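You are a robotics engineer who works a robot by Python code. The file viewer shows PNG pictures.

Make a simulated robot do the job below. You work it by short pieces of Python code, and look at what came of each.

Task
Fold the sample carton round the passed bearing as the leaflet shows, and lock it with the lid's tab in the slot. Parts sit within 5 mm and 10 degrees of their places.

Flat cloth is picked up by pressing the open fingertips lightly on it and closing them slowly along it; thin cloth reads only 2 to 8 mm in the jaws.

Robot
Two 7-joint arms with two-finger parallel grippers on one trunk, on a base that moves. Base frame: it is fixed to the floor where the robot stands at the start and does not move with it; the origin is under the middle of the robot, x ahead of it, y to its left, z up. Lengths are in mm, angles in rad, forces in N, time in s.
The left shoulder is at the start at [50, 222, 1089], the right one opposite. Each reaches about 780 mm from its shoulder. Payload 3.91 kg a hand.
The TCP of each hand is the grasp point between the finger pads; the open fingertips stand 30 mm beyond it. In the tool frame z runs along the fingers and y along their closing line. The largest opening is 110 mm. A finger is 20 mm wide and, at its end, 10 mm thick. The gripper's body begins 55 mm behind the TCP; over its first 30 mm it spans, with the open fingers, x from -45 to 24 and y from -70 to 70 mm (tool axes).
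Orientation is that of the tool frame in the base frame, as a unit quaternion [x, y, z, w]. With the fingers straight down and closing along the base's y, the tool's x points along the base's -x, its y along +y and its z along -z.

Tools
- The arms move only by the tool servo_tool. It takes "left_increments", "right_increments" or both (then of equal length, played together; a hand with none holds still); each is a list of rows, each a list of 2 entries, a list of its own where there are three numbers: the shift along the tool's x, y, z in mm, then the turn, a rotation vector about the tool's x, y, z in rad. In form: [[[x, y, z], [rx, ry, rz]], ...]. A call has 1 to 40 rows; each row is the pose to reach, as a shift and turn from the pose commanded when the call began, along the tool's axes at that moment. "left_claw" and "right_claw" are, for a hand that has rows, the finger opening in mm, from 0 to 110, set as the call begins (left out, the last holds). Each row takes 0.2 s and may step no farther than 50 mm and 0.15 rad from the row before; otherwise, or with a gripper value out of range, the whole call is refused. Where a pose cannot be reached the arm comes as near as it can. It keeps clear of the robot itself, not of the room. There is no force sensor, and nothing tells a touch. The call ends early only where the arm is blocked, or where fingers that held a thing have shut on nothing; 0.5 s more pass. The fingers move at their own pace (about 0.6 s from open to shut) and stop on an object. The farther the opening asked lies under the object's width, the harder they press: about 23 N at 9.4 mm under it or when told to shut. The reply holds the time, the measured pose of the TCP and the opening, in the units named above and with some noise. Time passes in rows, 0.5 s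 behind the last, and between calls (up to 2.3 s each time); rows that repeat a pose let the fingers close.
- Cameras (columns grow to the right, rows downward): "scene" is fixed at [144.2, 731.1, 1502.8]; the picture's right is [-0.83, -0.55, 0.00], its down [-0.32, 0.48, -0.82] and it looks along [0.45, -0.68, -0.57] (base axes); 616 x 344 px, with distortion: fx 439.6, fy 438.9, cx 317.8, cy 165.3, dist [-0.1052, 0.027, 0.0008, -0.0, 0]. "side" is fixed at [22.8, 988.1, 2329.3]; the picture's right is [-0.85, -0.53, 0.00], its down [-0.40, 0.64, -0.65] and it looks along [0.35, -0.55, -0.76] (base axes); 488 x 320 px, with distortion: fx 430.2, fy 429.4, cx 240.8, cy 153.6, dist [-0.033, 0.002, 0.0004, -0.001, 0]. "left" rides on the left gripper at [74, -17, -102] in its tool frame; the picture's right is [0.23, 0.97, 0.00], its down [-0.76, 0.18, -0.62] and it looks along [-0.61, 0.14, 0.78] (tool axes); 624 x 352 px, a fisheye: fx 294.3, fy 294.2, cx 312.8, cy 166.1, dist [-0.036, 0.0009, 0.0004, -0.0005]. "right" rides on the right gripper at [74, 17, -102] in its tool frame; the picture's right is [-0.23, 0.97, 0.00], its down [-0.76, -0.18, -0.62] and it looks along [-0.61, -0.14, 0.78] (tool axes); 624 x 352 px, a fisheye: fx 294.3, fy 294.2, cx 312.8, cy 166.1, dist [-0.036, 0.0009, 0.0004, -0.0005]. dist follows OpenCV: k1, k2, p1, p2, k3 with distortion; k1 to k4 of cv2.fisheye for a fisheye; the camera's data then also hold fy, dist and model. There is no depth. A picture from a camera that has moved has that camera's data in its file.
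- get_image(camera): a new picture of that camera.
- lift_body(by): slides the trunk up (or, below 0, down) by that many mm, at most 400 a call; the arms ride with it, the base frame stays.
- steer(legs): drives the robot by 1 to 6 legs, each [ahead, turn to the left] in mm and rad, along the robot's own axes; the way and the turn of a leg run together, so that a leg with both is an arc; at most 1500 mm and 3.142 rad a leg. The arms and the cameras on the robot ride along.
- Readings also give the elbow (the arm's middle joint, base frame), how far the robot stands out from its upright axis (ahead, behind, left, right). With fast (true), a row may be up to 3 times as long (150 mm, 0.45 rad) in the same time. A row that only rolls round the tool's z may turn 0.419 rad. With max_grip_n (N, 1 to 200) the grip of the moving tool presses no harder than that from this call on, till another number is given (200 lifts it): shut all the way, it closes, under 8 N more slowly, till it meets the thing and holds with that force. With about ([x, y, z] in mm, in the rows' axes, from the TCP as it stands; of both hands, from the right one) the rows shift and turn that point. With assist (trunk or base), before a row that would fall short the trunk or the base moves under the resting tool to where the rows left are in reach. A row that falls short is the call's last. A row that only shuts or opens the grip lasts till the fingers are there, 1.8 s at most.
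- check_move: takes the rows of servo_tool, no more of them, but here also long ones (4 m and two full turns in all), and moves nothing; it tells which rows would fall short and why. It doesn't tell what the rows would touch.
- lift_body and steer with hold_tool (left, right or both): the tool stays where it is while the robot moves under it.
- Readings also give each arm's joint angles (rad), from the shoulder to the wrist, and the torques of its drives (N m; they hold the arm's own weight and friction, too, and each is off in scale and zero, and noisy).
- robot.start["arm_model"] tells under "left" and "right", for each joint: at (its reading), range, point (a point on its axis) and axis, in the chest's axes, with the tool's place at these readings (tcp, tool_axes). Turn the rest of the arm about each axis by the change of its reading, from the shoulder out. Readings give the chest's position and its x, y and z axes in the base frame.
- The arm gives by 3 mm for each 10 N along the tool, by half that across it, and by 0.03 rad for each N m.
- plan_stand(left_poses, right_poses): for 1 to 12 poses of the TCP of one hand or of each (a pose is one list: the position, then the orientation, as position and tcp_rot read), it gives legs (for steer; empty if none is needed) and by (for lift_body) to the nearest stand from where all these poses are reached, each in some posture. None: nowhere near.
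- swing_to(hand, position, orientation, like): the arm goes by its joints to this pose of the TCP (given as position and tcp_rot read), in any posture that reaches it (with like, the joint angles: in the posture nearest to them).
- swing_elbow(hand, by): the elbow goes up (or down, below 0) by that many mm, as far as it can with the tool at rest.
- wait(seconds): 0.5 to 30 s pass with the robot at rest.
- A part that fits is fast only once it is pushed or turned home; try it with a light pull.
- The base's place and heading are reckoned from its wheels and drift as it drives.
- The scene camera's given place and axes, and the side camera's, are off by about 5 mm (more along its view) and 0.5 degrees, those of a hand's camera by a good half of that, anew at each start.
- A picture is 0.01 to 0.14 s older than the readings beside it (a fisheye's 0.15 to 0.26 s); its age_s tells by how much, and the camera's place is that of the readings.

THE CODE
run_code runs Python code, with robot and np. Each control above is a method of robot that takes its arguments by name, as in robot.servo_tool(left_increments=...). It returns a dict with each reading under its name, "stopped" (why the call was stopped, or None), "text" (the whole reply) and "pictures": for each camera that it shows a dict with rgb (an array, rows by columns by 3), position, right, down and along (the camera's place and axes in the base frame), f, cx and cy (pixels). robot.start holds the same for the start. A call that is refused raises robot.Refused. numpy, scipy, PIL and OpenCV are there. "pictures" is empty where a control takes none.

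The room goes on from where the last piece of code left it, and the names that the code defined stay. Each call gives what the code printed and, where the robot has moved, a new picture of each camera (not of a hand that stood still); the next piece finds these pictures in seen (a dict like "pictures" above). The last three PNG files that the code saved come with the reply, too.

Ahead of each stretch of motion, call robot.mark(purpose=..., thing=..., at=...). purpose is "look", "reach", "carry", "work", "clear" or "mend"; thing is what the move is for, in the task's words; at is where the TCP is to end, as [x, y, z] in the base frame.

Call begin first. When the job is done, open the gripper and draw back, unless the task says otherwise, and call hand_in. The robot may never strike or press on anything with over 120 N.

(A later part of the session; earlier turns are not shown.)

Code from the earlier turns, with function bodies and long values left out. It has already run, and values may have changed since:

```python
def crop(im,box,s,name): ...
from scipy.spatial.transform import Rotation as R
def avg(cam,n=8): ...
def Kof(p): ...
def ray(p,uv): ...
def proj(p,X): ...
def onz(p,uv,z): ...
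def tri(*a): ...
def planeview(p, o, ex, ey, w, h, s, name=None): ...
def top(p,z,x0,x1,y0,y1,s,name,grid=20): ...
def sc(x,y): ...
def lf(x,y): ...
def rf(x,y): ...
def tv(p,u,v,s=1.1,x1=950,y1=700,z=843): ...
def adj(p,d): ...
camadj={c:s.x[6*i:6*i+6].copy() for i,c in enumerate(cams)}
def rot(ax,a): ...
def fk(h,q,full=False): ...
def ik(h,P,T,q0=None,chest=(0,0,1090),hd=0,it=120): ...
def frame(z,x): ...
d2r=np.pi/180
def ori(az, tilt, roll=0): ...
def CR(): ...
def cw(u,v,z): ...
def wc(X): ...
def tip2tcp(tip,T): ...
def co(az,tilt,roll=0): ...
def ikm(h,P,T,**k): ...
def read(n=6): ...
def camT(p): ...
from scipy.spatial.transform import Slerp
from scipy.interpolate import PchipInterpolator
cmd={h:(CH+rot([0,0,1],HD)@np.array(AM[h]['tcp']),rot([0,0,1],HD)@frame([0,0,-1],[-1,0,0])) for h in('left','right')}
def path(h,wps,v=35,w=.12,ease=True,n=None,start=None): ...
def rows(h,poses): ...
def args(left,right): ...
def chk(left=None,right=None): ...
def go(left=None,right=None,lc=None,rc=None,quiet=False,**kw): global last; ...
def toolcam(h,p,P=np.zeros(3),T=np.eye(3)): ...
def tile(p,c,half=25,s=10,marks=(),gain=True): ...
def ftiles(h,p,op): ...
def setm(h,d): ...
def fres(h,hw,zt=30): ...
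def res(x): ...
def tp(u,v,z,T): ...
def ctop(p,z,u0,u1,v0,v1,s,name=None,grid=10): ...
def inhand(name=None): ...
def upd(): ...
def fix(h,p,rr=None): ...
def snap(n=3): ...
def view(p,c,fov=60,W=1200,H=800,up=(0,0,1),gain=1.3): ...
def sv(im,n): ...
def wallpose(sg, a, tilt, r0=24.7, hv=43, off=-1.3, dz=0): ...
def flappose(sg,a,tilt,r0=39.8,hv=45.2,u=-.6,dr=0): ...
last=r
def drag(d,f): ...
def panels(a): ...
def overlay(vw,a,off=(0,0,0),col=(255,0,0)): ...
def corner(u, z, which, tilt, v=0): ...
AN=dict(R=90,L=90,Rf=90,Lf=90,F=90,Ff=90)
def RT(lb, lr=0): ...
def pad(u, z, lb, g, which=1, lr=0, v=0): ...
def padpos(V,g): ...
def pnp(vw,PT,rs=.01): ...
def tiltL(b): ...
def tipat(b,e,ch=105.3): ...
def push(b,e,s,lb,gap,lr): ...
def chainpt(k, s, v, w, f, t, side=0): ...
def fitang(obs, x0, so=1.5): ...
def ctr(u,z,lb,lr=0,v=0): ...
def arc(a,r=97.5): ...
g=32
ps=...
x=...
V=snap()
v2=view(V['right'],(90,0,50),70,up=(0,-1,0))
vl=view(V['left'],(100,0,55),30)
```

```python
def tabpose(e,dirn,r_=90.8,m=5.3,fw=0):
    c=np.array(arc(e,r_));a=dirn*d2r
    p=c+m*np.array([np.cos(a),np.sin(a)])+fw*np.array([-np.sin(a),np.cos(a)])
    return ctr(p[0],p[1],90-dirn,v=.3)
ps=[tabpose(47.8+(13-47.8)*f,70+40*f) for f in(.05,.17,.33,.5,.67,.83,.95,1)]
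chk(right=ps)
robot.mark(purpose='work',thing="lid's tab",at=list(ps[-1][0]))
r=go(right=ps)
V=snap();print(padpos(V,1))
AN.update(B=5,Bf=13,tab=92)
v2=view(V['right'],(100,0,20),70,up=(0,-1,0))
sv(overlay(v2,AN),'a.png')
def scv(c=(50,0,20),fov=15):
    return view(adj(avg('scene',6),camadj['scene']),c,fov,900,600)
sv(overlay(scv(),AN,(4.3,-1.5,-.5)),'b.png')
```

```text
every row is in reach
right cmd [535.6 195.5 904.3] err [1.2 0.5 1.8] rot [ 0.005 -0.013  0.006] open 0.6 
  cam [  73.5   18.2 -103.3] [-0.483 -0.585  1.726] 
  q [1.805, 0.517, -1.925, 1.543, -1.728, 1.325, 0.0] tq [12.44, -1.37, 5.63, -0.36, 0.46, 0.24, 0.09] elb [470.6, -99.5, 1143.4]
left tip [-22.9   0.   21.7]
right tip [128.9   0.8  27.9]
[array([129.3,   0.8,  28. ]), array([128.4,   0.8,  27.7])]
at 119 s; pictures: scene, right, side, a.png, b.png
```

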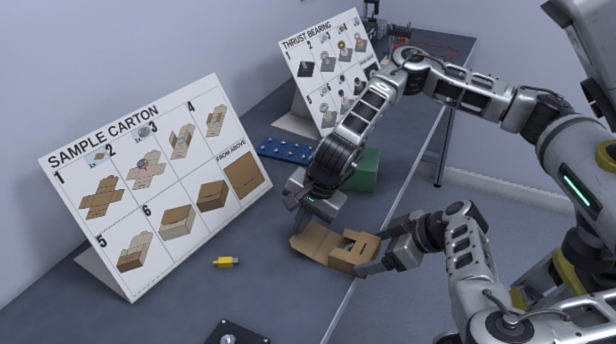

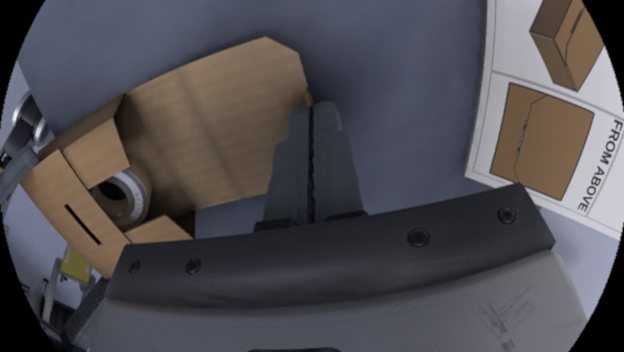

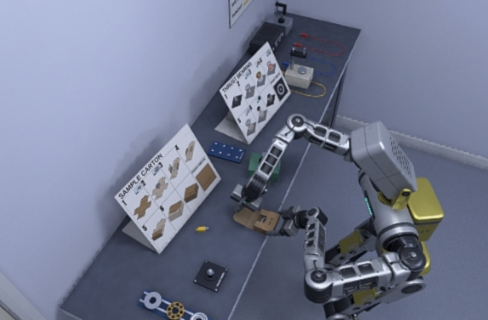

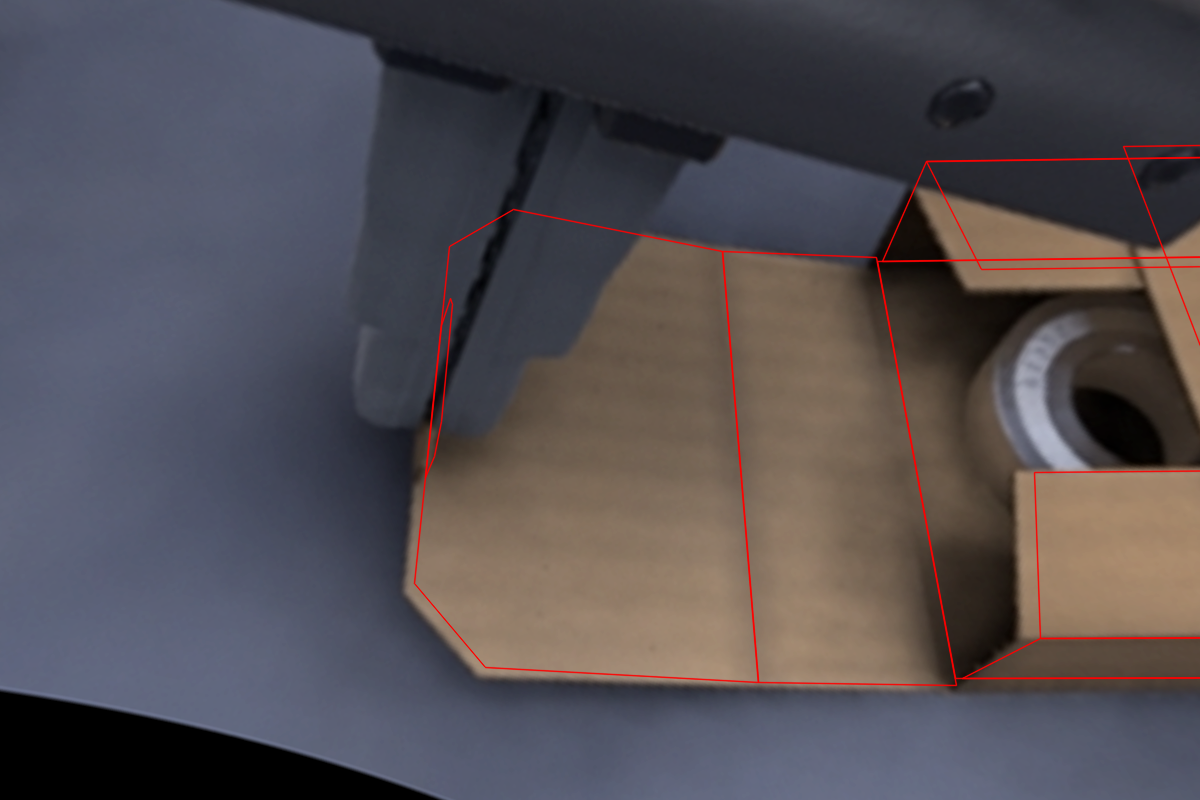

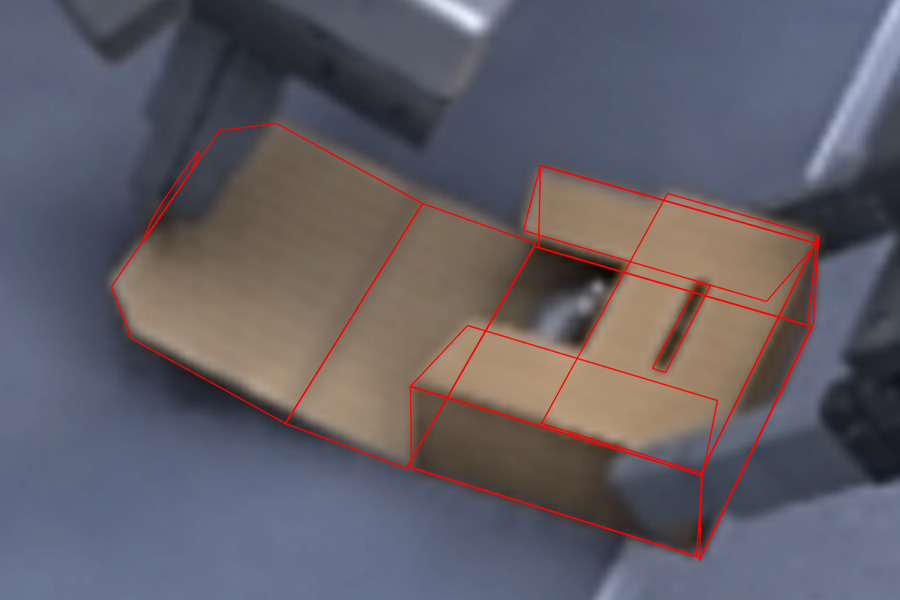

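```python
V=snap()
sv(scv()['rgb'],'a.png')
sv(view(V['right'],(100,0,15),80,1200,800)['rgb'],'b.png')
sv(view(V['left'],(50,0,30),70,1200,800)['rgb'],'c.png')
print(last['text'])
```

```text
left tip [-22.9   0.   21.7]
right tip [128.9   0.8  27.9]
t: 118.9
left_position: [375.7, 171.9, 892.1]
left_tcp_rot: [-0.068, 0.91, 0.032, 0.407]
left_opening: 89.3
left_joint angles: [1.562, 0.201, -1.808, 2.049, -2.557, 1.264, -1.567]
left_joint torques: [10.3, -0.33, 5.34, -0.03, -0.55, 0.11, 0.04]
left_elbow: [111.1, 402.2, 1079.6]
right_position: [536.8, 196.0, 906.1]
right_tcp_rot: [0.64, 0.747, 0.138, 0.116]
right_opening: 0.6
right_joint angles: [1.805, 0.517, -1.925, 1.543, -1.728, 1.325, 0.0]
right_joint torques: [12.44, -1.37, 5.63, -0.36, 0.46, 0.24, 0.09]
right_elbow: [470.6, -99.5, 1143.4]
right joints allow a turn about the tool's z of: [2.967, -2.967]
trunk travel left (down, up): [-330.0, 153.0]
robot x, y, heading: [4.4, -16.8, 0.673]
stands out: [588.0, 293.0, 325.0, 424.0]
chest position: [4.6, -16.3, 1088.4]
chest axes: [[0.7838, 0.621, 0.0001], [-0.621, 0.7838, -0.0001], [-0.0001, 0.0, 1.0]]
at 119 s; pictures: a.png, b.png, c.png
```

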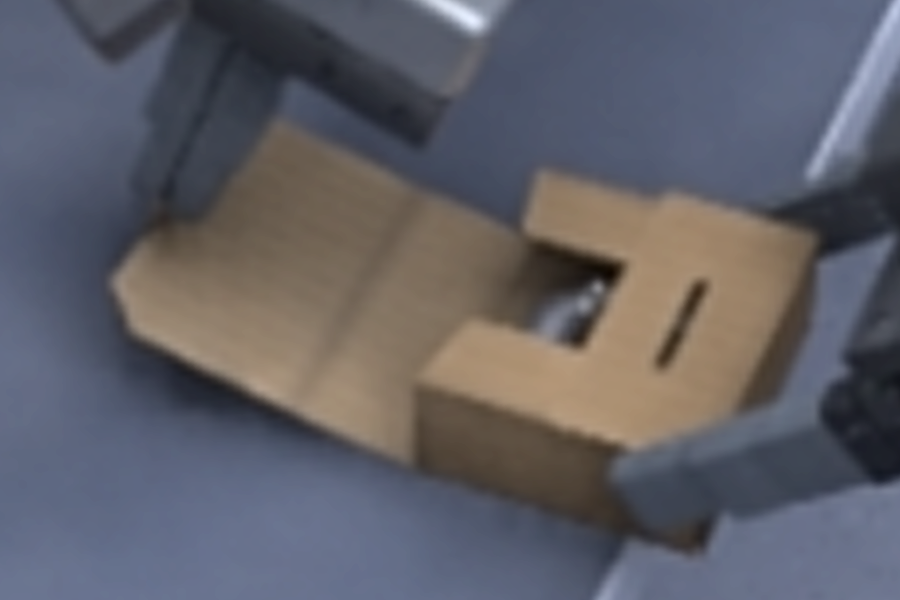

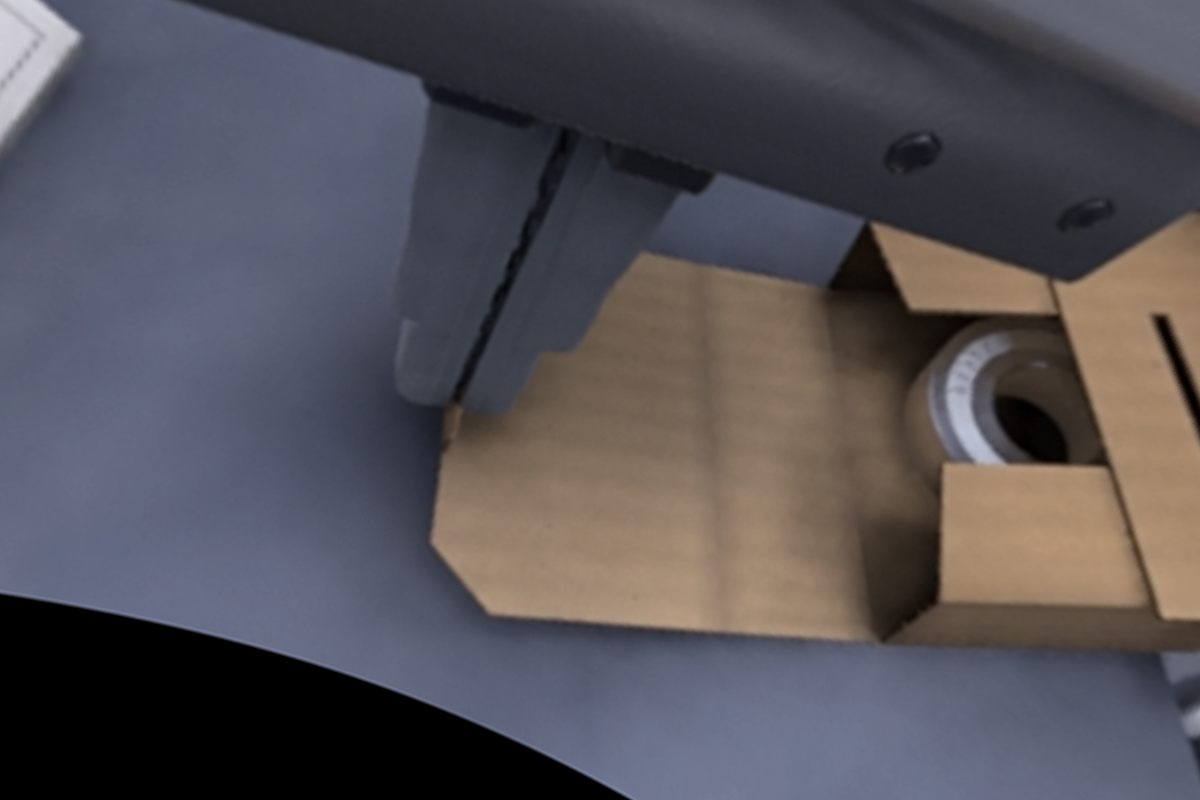

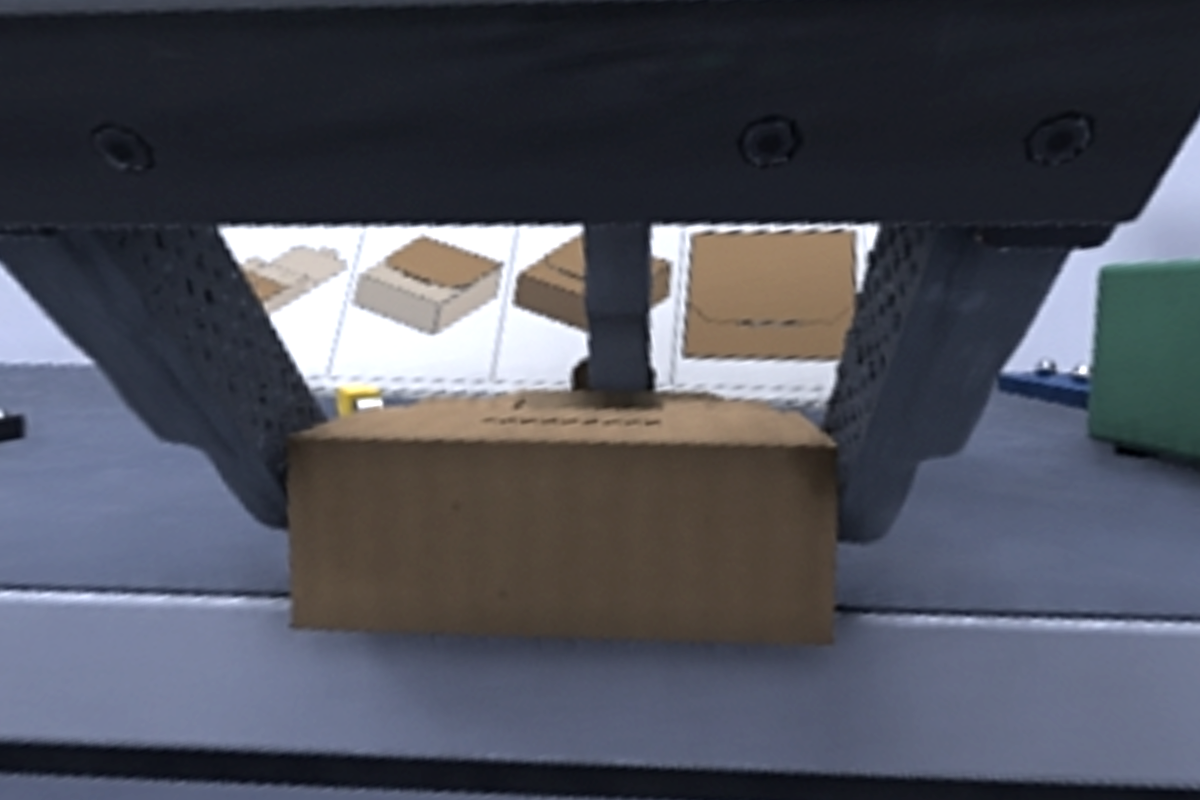

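```python
def lidfr(f,r,n): 
    a=f*d2r;return (73.5+r*np.cos(a)-n*np.sin(a),.75+r*np.sin(a)+n*np.cos(a))
g=13
rows=[pad(129.5,27.8,-20,g,v=.3),pad(125.3,26.6,-20,g,v=.3)]
for f_,r_,n_ in((20,54.6,6.1),(16,54,6.1),(11,53.8,6.2),(6,53.6,6.2),(2,53.2,6.2),(0,52,5.9),(0,50.6,5.7),(0,50.3,5.6)):
    rows.append(pad(*lidfr(f_,r_,n_),-f_+(20-f_)*.15,g,v=.3))
for p,T in rows:print(wc(p+30*T[:,2]+g/2*T[:,1]).round(1))
chk(None,rows)
```

```text
[129.5   0.3  27.8]
[125.3   0.3  26.6]
[122.7   0.3  25.2]
[123.7   0.3  21.5]
[125.1   0.3  17.1]
[126.2   0.3  12.5]
[126.5   0.3   8.8]
[125.5   0.3   6.6]
[124.1   0.3   6.5]
[123.8   0.3   6.4]
Traceback (most recent call last):
  File "code74", line 8, in <module>
    chk(None,rows)
    ~~~^^^^^^^^^^^
  File "code12", line 27, in chk
    t=robot.check_move(**args(left,right))['text'];print(t);return t
                         ~~~~^^^^^^^^^^^^
  File "code12", line 24, in args
    if ps:k[h+'_increments']=rows(h,list(ps)+[ps[-1]]*(n-len(ps)))
                             ~~~~^^^^^^^^^^^^^^^^^^^^^^^^^^^^^^^^^
TypeError: 'list' object is not callable
at 119 s; pictures: none, as the robot has not moved
```

```python
RW=rows
def rows(h,poses):
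    P0,T0=cmd[h]
    return [[[round(float(x),3) for x in T0.T@(p-P0)],[round(float(x),5) for x in R.from_matrix(T0.T@t).as_rotvec()]] for p,t in poses]
t=chk(None,RW)
if 'short' not in t.lower() or 'no row' in t.lower():
    robot.mark(purpose='work',thing="lid's tab",at=RW[-1][0].round(1).tolist())
    go(None,RW,rc=13)
    V=snap()
    sv(scv()['rgb'],'a.png')
    vw=view(V['right'],(110,0,5),50,1200,800);sv(vw['rgb'],'b.png')
    print(padpos(V,13))
```

```text
every row is in reach
right cmd [538.  195.9 886.6] err [ 0.4 -0.6 -0.7] rot [ 0.006 -0.008 -0.001] open 12.8 
  cam [  72.7   17.6 -104.6] [-0.48  -0.598  1.727] 
  q [1.677, 0.464, -1.803, 1.18, -1.367, 1.45, -0.358] tq [14.8, 0.29, 5.59, -0.78, -0.02, -0.02, 0.11] elb [468.7, -83.1, 1112.3]
left tip [-23.   -0.   21.7]
right tip [118.2  -0.3   6.9]
[array([124.6,  -0.3,   6.6]), array([111.7,  -0.3,   7.2])]
at 121 s; pictures: scene, right, side, a.png, b.png
```

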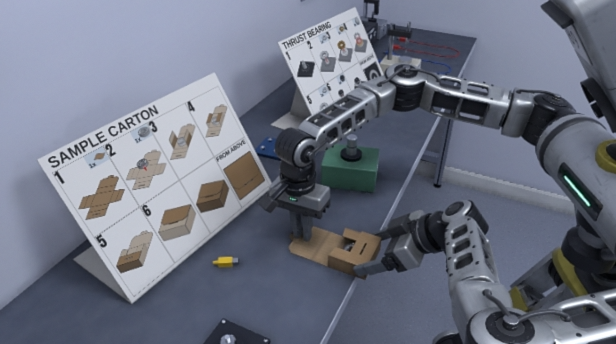

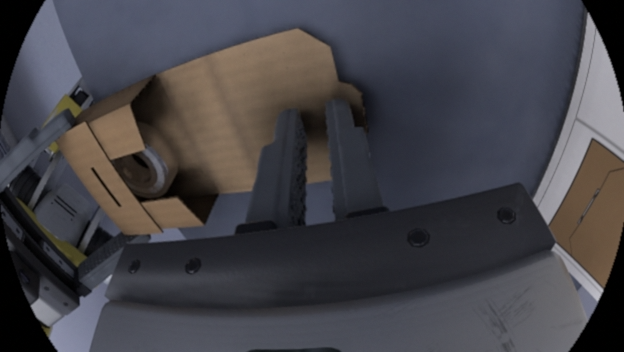

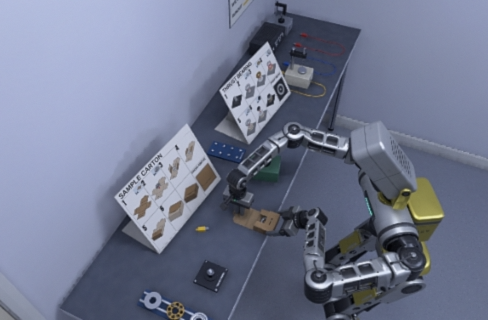

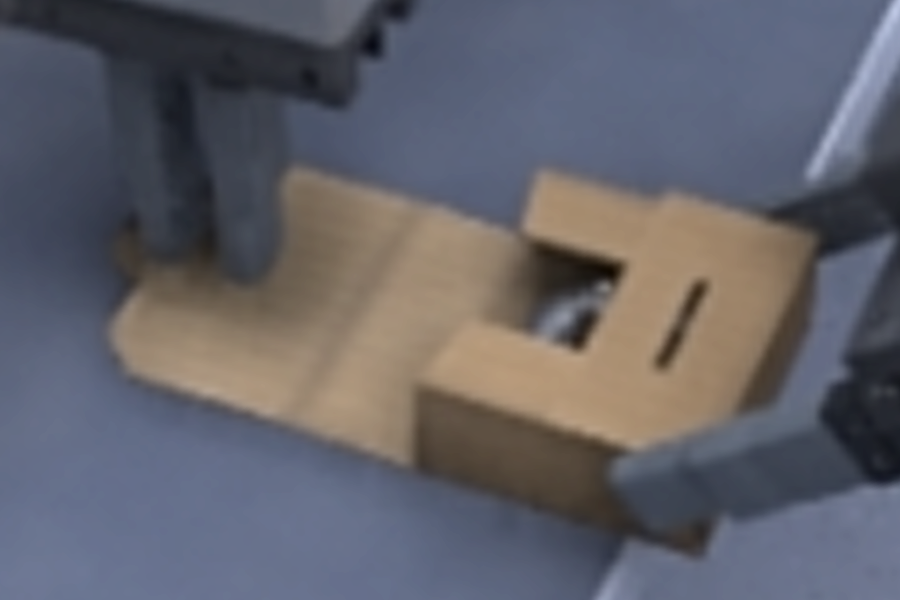

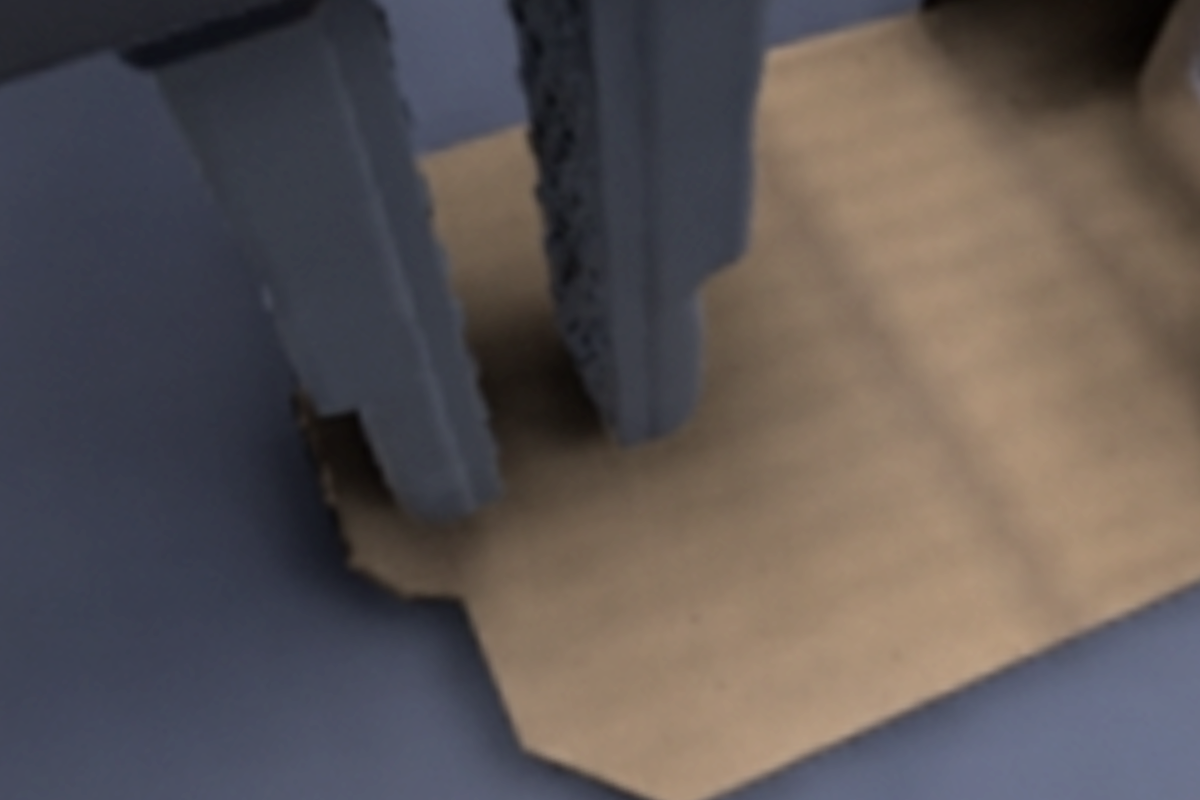

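```python
V=snap(6)
vw=view(V['right'],(80,0,5),75,1400,1000);sv(vw['rgb'],'b.png')
print(AN)
AN2=dict(AN);AN2.update(B=0,Bf=2,tab=45)
sv(overlay(vw,AN2),'c.png')
s_=scv((100,0,10),9);sv(np.hstack([s_['rgb'],overlay(s_,AN2,(4.3,-1.5,-.5))]),'a.png')
```

```text
left tip [-23.   -0.   21.7]
right tip [118.2  -0.3   6.9]
{'R': 90, 'L': 90, 'Rf': 90, 'Lf': 90, 'F': 92, 'Ff': 88, 'B': 5, 'Bf': 13, 'tab': 92}
at 121 s; pictures: b.png, c.png, a.png
```

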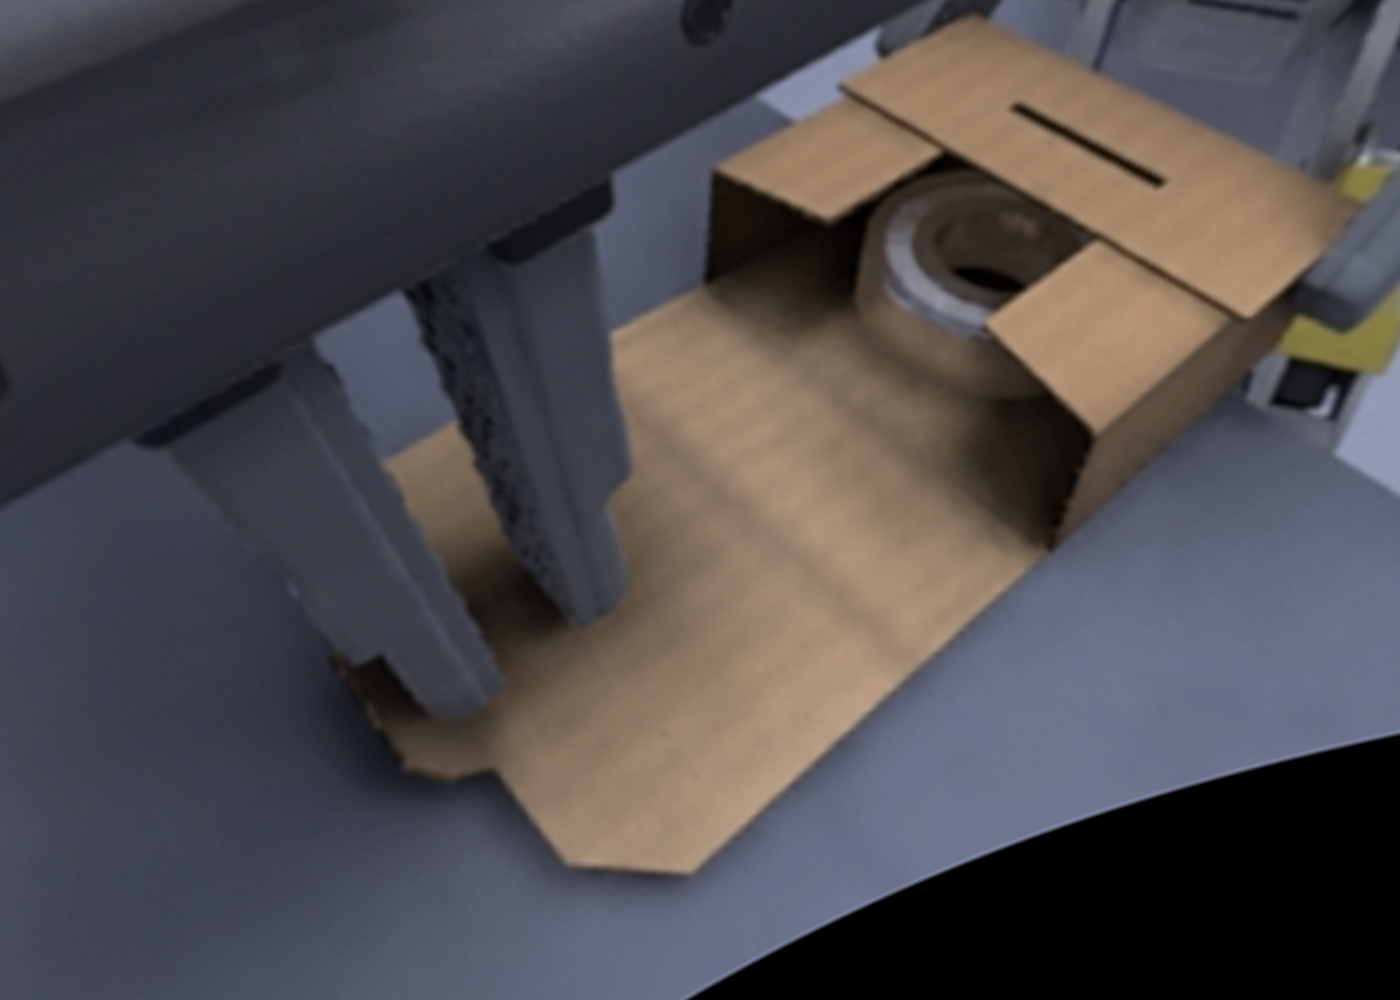

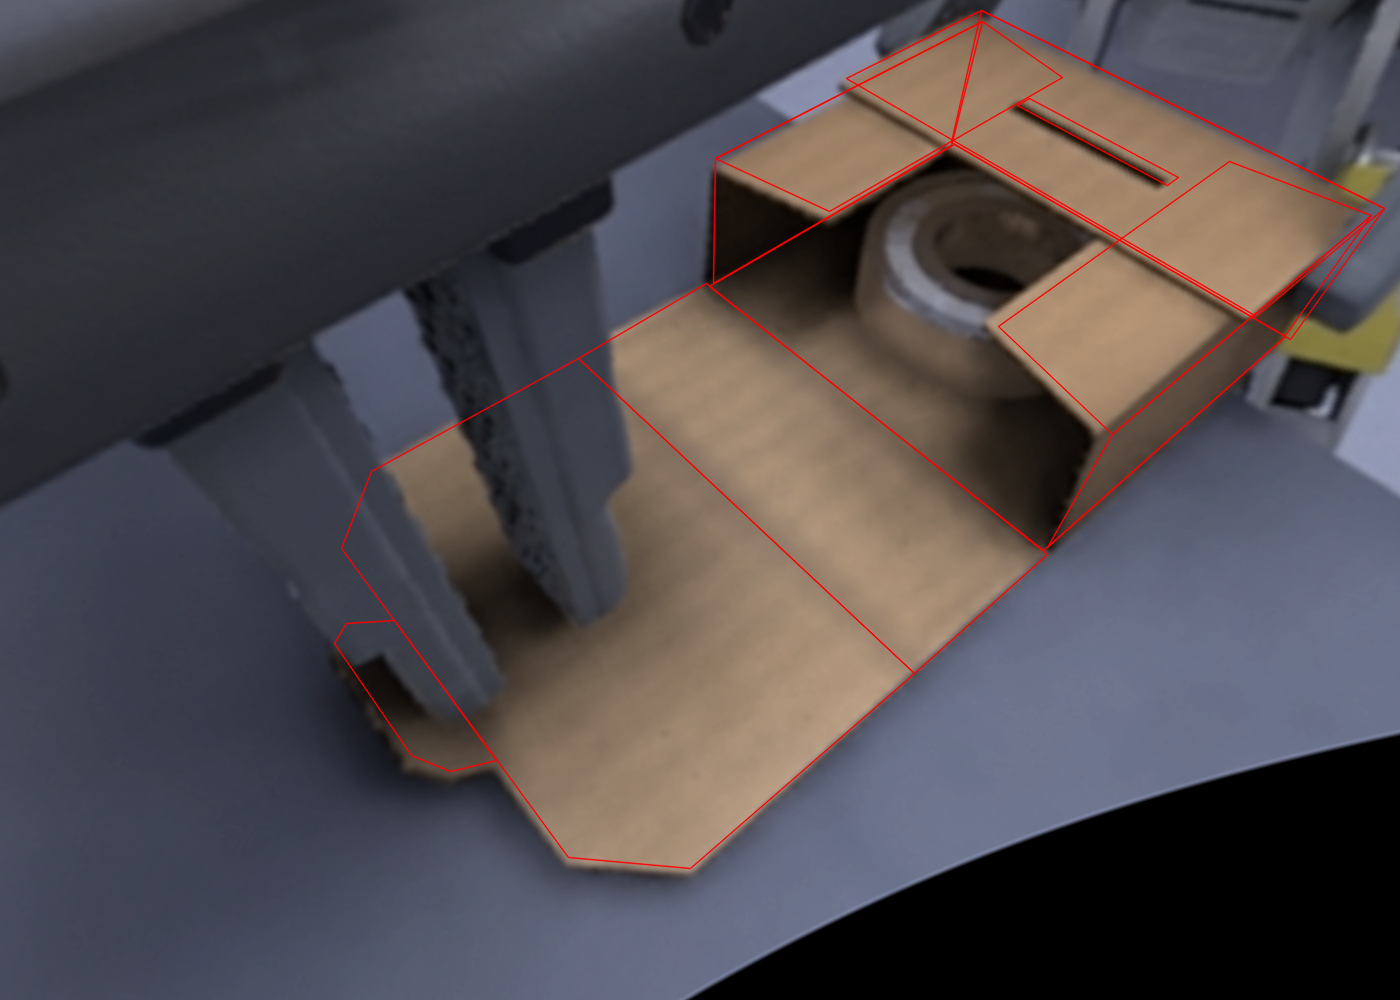

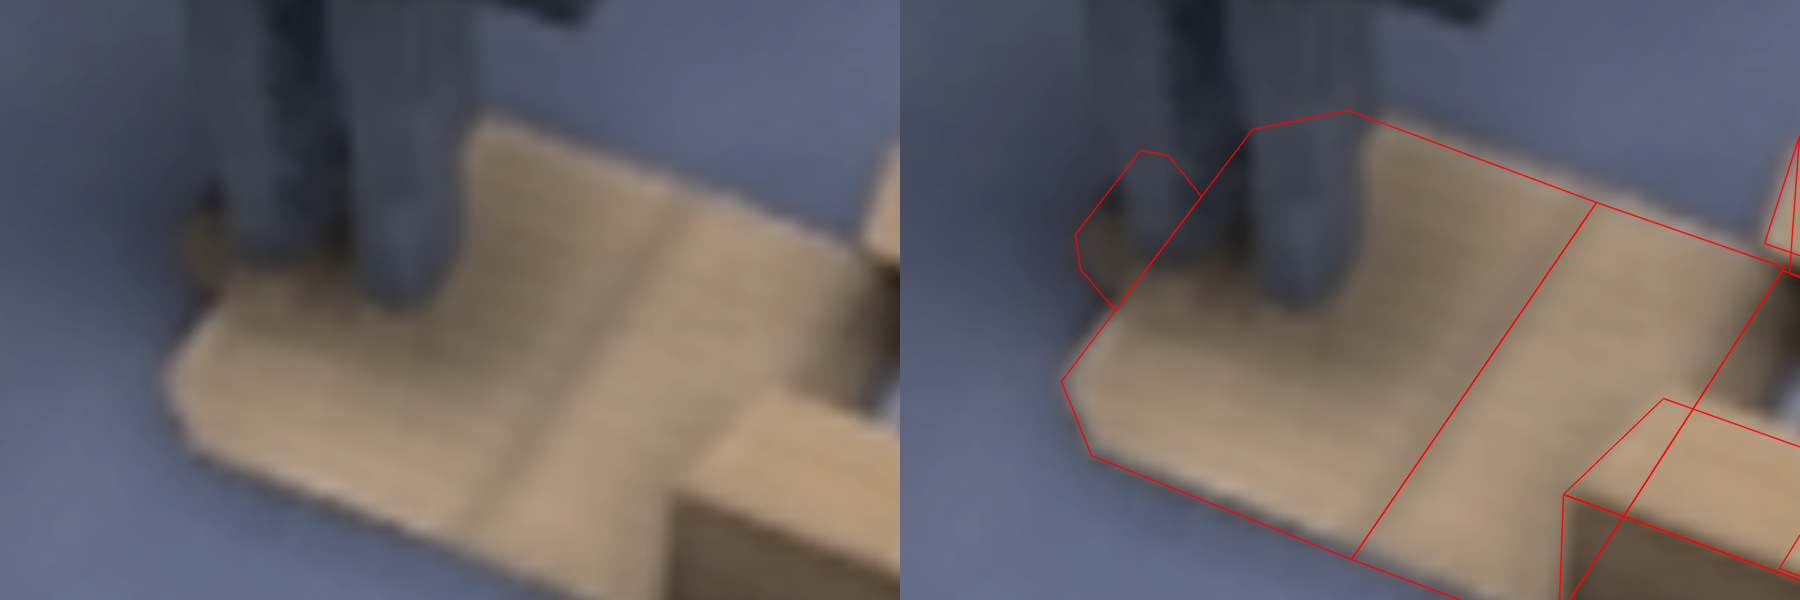

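```python
g=17
A=path('right',[pad(123.5,26,2,g),pad(128,42,0,g),pad(138,42,-2,g),pad(142.5,24,-1,g),pad(145,8,0,g),pad(144,3.4,0,g)],v=12,n=10)
B=[pad(*x,g) for x in((141.5,3.6,-1),(138.5,5.5,-5.5),(134.5,6.9,-9),(130,7.2,-9.5),(126,6.9,-8),(123.8,6.3,-5.5),(123.3,6.1,-4.5))]
RW=A+B
for p,T in RW:print(wc(p+30*T[:,2]+g/2*T[:,1]).round(1),wc(p+30*T[:,2]-(g/2+8)*T[:,1]).round(1))
t=chk(None,RW)
if t.startswith('every'):
    robot.mark(purpose='mend',thing="lid's tab",at=RW[-1][0].round(1).tolist())
    go(None,RW,rc=g)
    V=snap()
    vw=view(V['right'],(110,0,5),50,1200,800);sv(vw['rgb'],'b.png')
    AN2.update(B=0,Bf=0,tab=150);sv(overlay(vw,AN2),'c.png')
    print(padpos(V,g))
```

```text
[124.6   0.2  11. ] [99.6  0.2 12.2]
[123.6   0.1  18.2] [98.7  0.1 19.3]
[123.6   0.   27.3] [98.6  0.  28.1]
[126.1   0.   39.7] [101.1   0.   39.9]
[135.3  -0.   42.1] [110.3   0.   41.4]
[140.5  -0.   36.5] [115.6  -0.   35.8]
[142.5   0.   24.2] [117.5   0.   23.7]
[144.3   0.   15.2] [119.3   0.   15. ]
[145.    0.    8.1] [120.    0.    8.1]
[144.   -0.    3.4] [119.    0.    3.4]
[141.5   0.    3.6] [116.5   0.    3.2]
[138.5  -0.    5.5] [113.6   0.    3.1]
[134.5   0.    6.9] [109.8  -0.    3. ]
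[130.    0.    7.2] [105.3   0.    3.1]
[126.   -0.    6.9] [101.2   0.    3.4]
[123.8   0.    6.3] [98.9  0.   3.9]
[123.3   0.    6.1] [98.4 -0.   4.1]
every row is in reach
right cmd [531.7 194.6 885.3] err [-0.5 -0.3  0.4] rot [ 0.003 -0.004  0.001] open 17.7 
  cam [  73.6   18.  -103.6] [-0.481 -0.6    1.725] 
  q [1.721, 0.492, -1.861, 1.337, -1.471, 1.372, -0.225] tq [13.26, -0.91, 6.2, -0.93, 0.18, 0.14, 0.04] elb [469.1, -89.0, 1122.6]
left tip [-22.8  -0.1  21.7]
right tip [115.   -0.2   6.1]
[array([123.5,  -0.2,   6.8]), array([106.6,  -0.2,   5.4])]
at 125 s; pictures: scene, right, side, b.png, c.png
```

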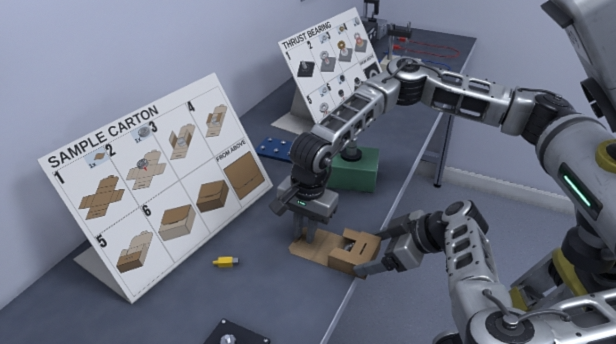

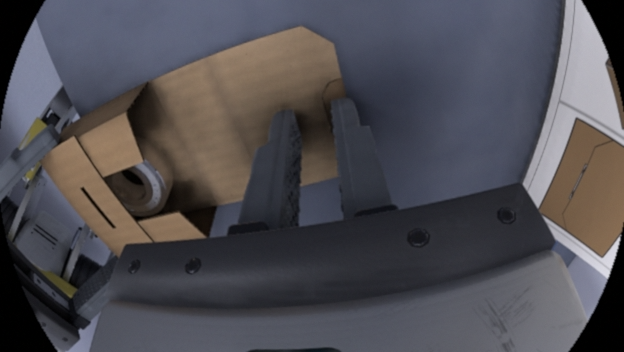

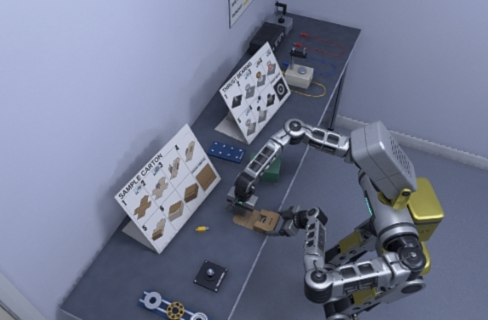

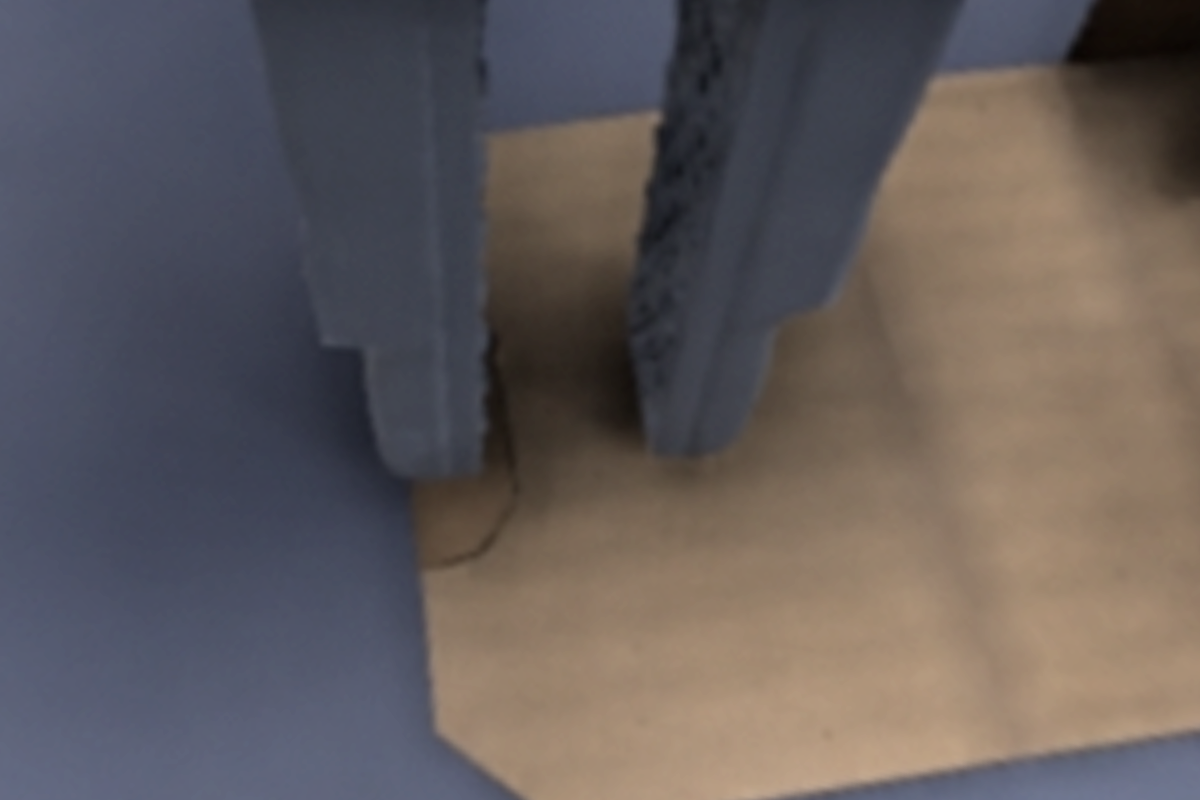

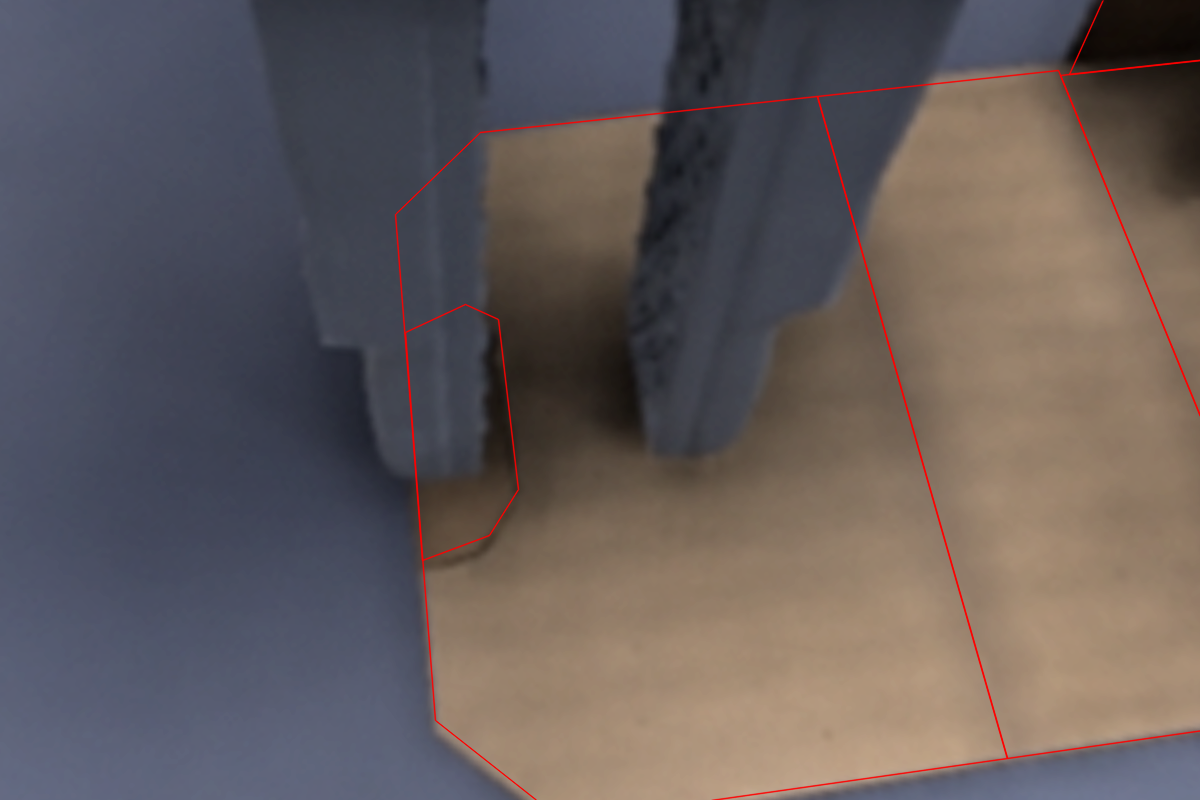

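```python
def ST(lb,lr=0): return CR()@rot([0,1,0],lb*d2r)@rot([1,0,0],lr*d2r)@CR().T@co(0,0)
def side(u,z,lb,lr=0,v=0,k=1):
    # front (k=1) / rear (k=-1) tip edge of the fingers at u,z; closing along v
    T=ST(lb,lr);return (cw(u,v,z)-k*10*T[:,0]-30*T[:,2],T)
print((CR().T@ST(20)).round(2))
for nm,ps in dict(a=[side(136,45,15)],b=[side(136,45,15),side(128,12,18),side(123,11,22)],c=[side(136,45,15),side(100,45,22),side(70,65,20),side(30,72,15),side(0,55,12),side(-5,46,10),side(-10,36,5),side(-10,36,0)]).items():
    print(nm);chk(None,ps)
sv(view(adj(avg('scene',6),camadj['scene']),(-40,0,90),30,1200,900)['rgb'],'a.png')
```

```text
[[-0.94  0.   -0.34]
 [-0.    1.    0.  ]
 [ 0.34  0.   -0.94]]
a
every row is in reach
b
every row is in reach
c
every row is in reach
at 125 s; pictures: scene, side, a.png
```

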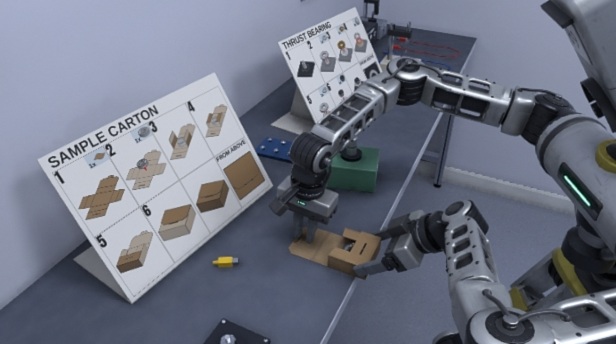

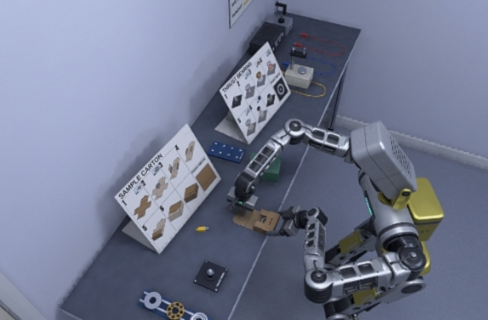

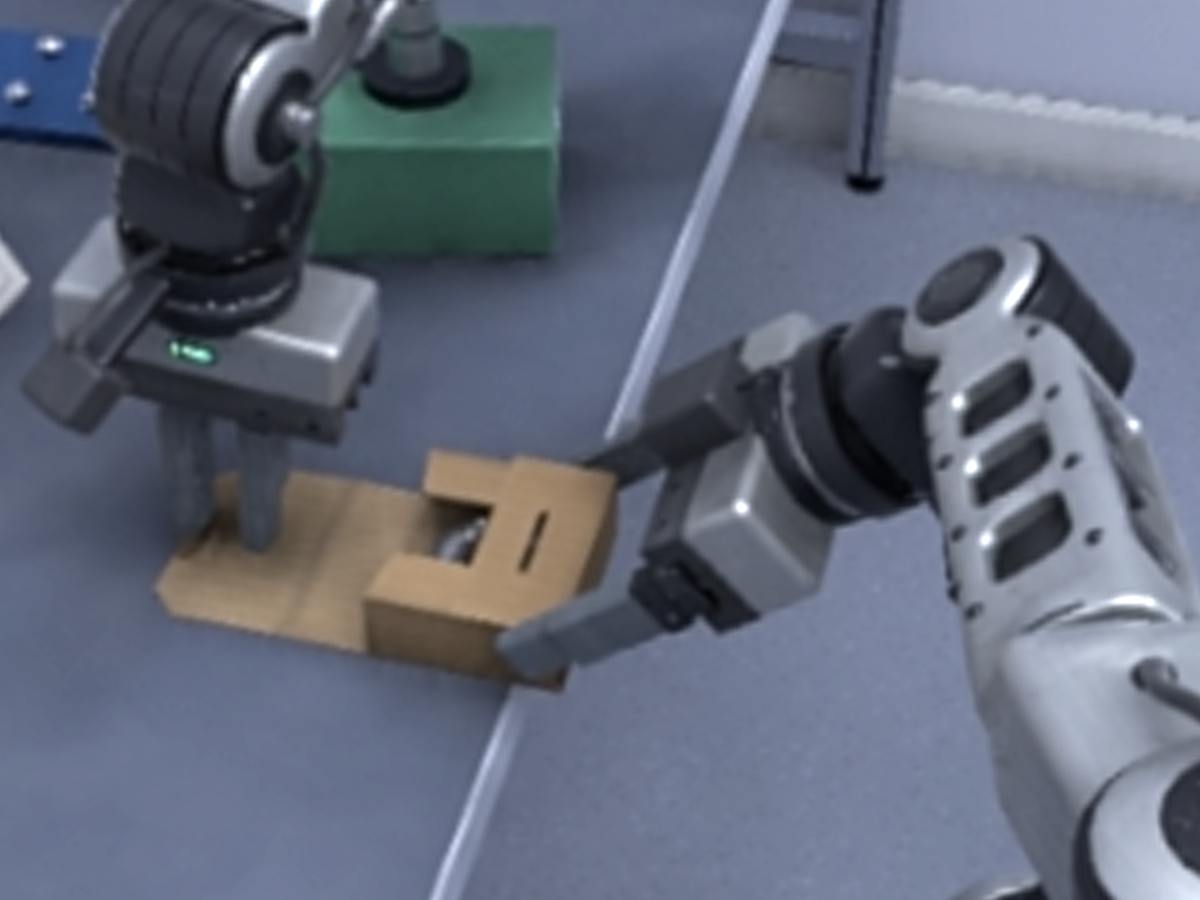

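```python
T0=cmd['right'][1];Pe,Te=side(137,24,19)
sl=Slerp([0,1],R.from_matrix([T0,Te]))
tips=np.array([wc(cmd['right'][0]+30*T0[:,2]),[115.5,0,14],[115,0,28],[116,0,43],[121,0,50],[135,0,51],[146,0,47],[150,0,36],wc(Pe+30*Te[:,2])])
kk=[0,1,2,3,4,7,10,13,15];ft=PchipInterpolator(kk,tips)
fr=np.interp(np.arange(16),[0,1,2,3,14,15],[0,.005,.03,.09,.965,1])
RW=[(cw(*ft(i))-30*sl(fr[i]).as_matrix()[:,2],sl(fr[i]).as_matrix()) for i in range(1,16)]
print(R.from_matrix(T0.T@Te).magnitude()*np.diff(fr).max())
t=chk(None,RW)
if t.startswith('every'):
    robot.mark(purpose='reach',thing="carton's lid",at=RW[-1][0].round(1).tolist())
    go(None,RW)
    V=snap()
    vr=view(V['right'],(70,0,15),75,1200,1000,up=(1,0,0));sv(vr['rgb'],'b.png')
    AN2.update(B=4,Bf=11,tab=78);sv(overlay(vr,AN2),'c.png')
    s_=scv((100,0,10),9);sv(np.hstack([s_['rgb'],overlay(s_,AN2,(4.3,-1.5,-.5))]),'a.png')
```

```text
0.12824940109486857
every row is in reach
right cmd [575.  201.1 899.1] err [-0.4 -1.   0.5] rot [ 0.005 -0.003 -0.001] open 17.3 
  cam [  73.6   16.  -103.6] [-0.482 -0.601  1.725] 
  q [1.569, 0.161, -1.651, 0.349, -1.274, 1.789, -2.412] tq [15.82, 0.09, 2.52, -0.36, 0.31, 0.2, 0.08] elb [432.3, 3.1, 1084.9]
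left tip [-22.7   0.   21.7]
right tip [146.5  -0.7  21.4]
at 128 s; pictures: scene, right, side, b.png, c.png, a.png
```

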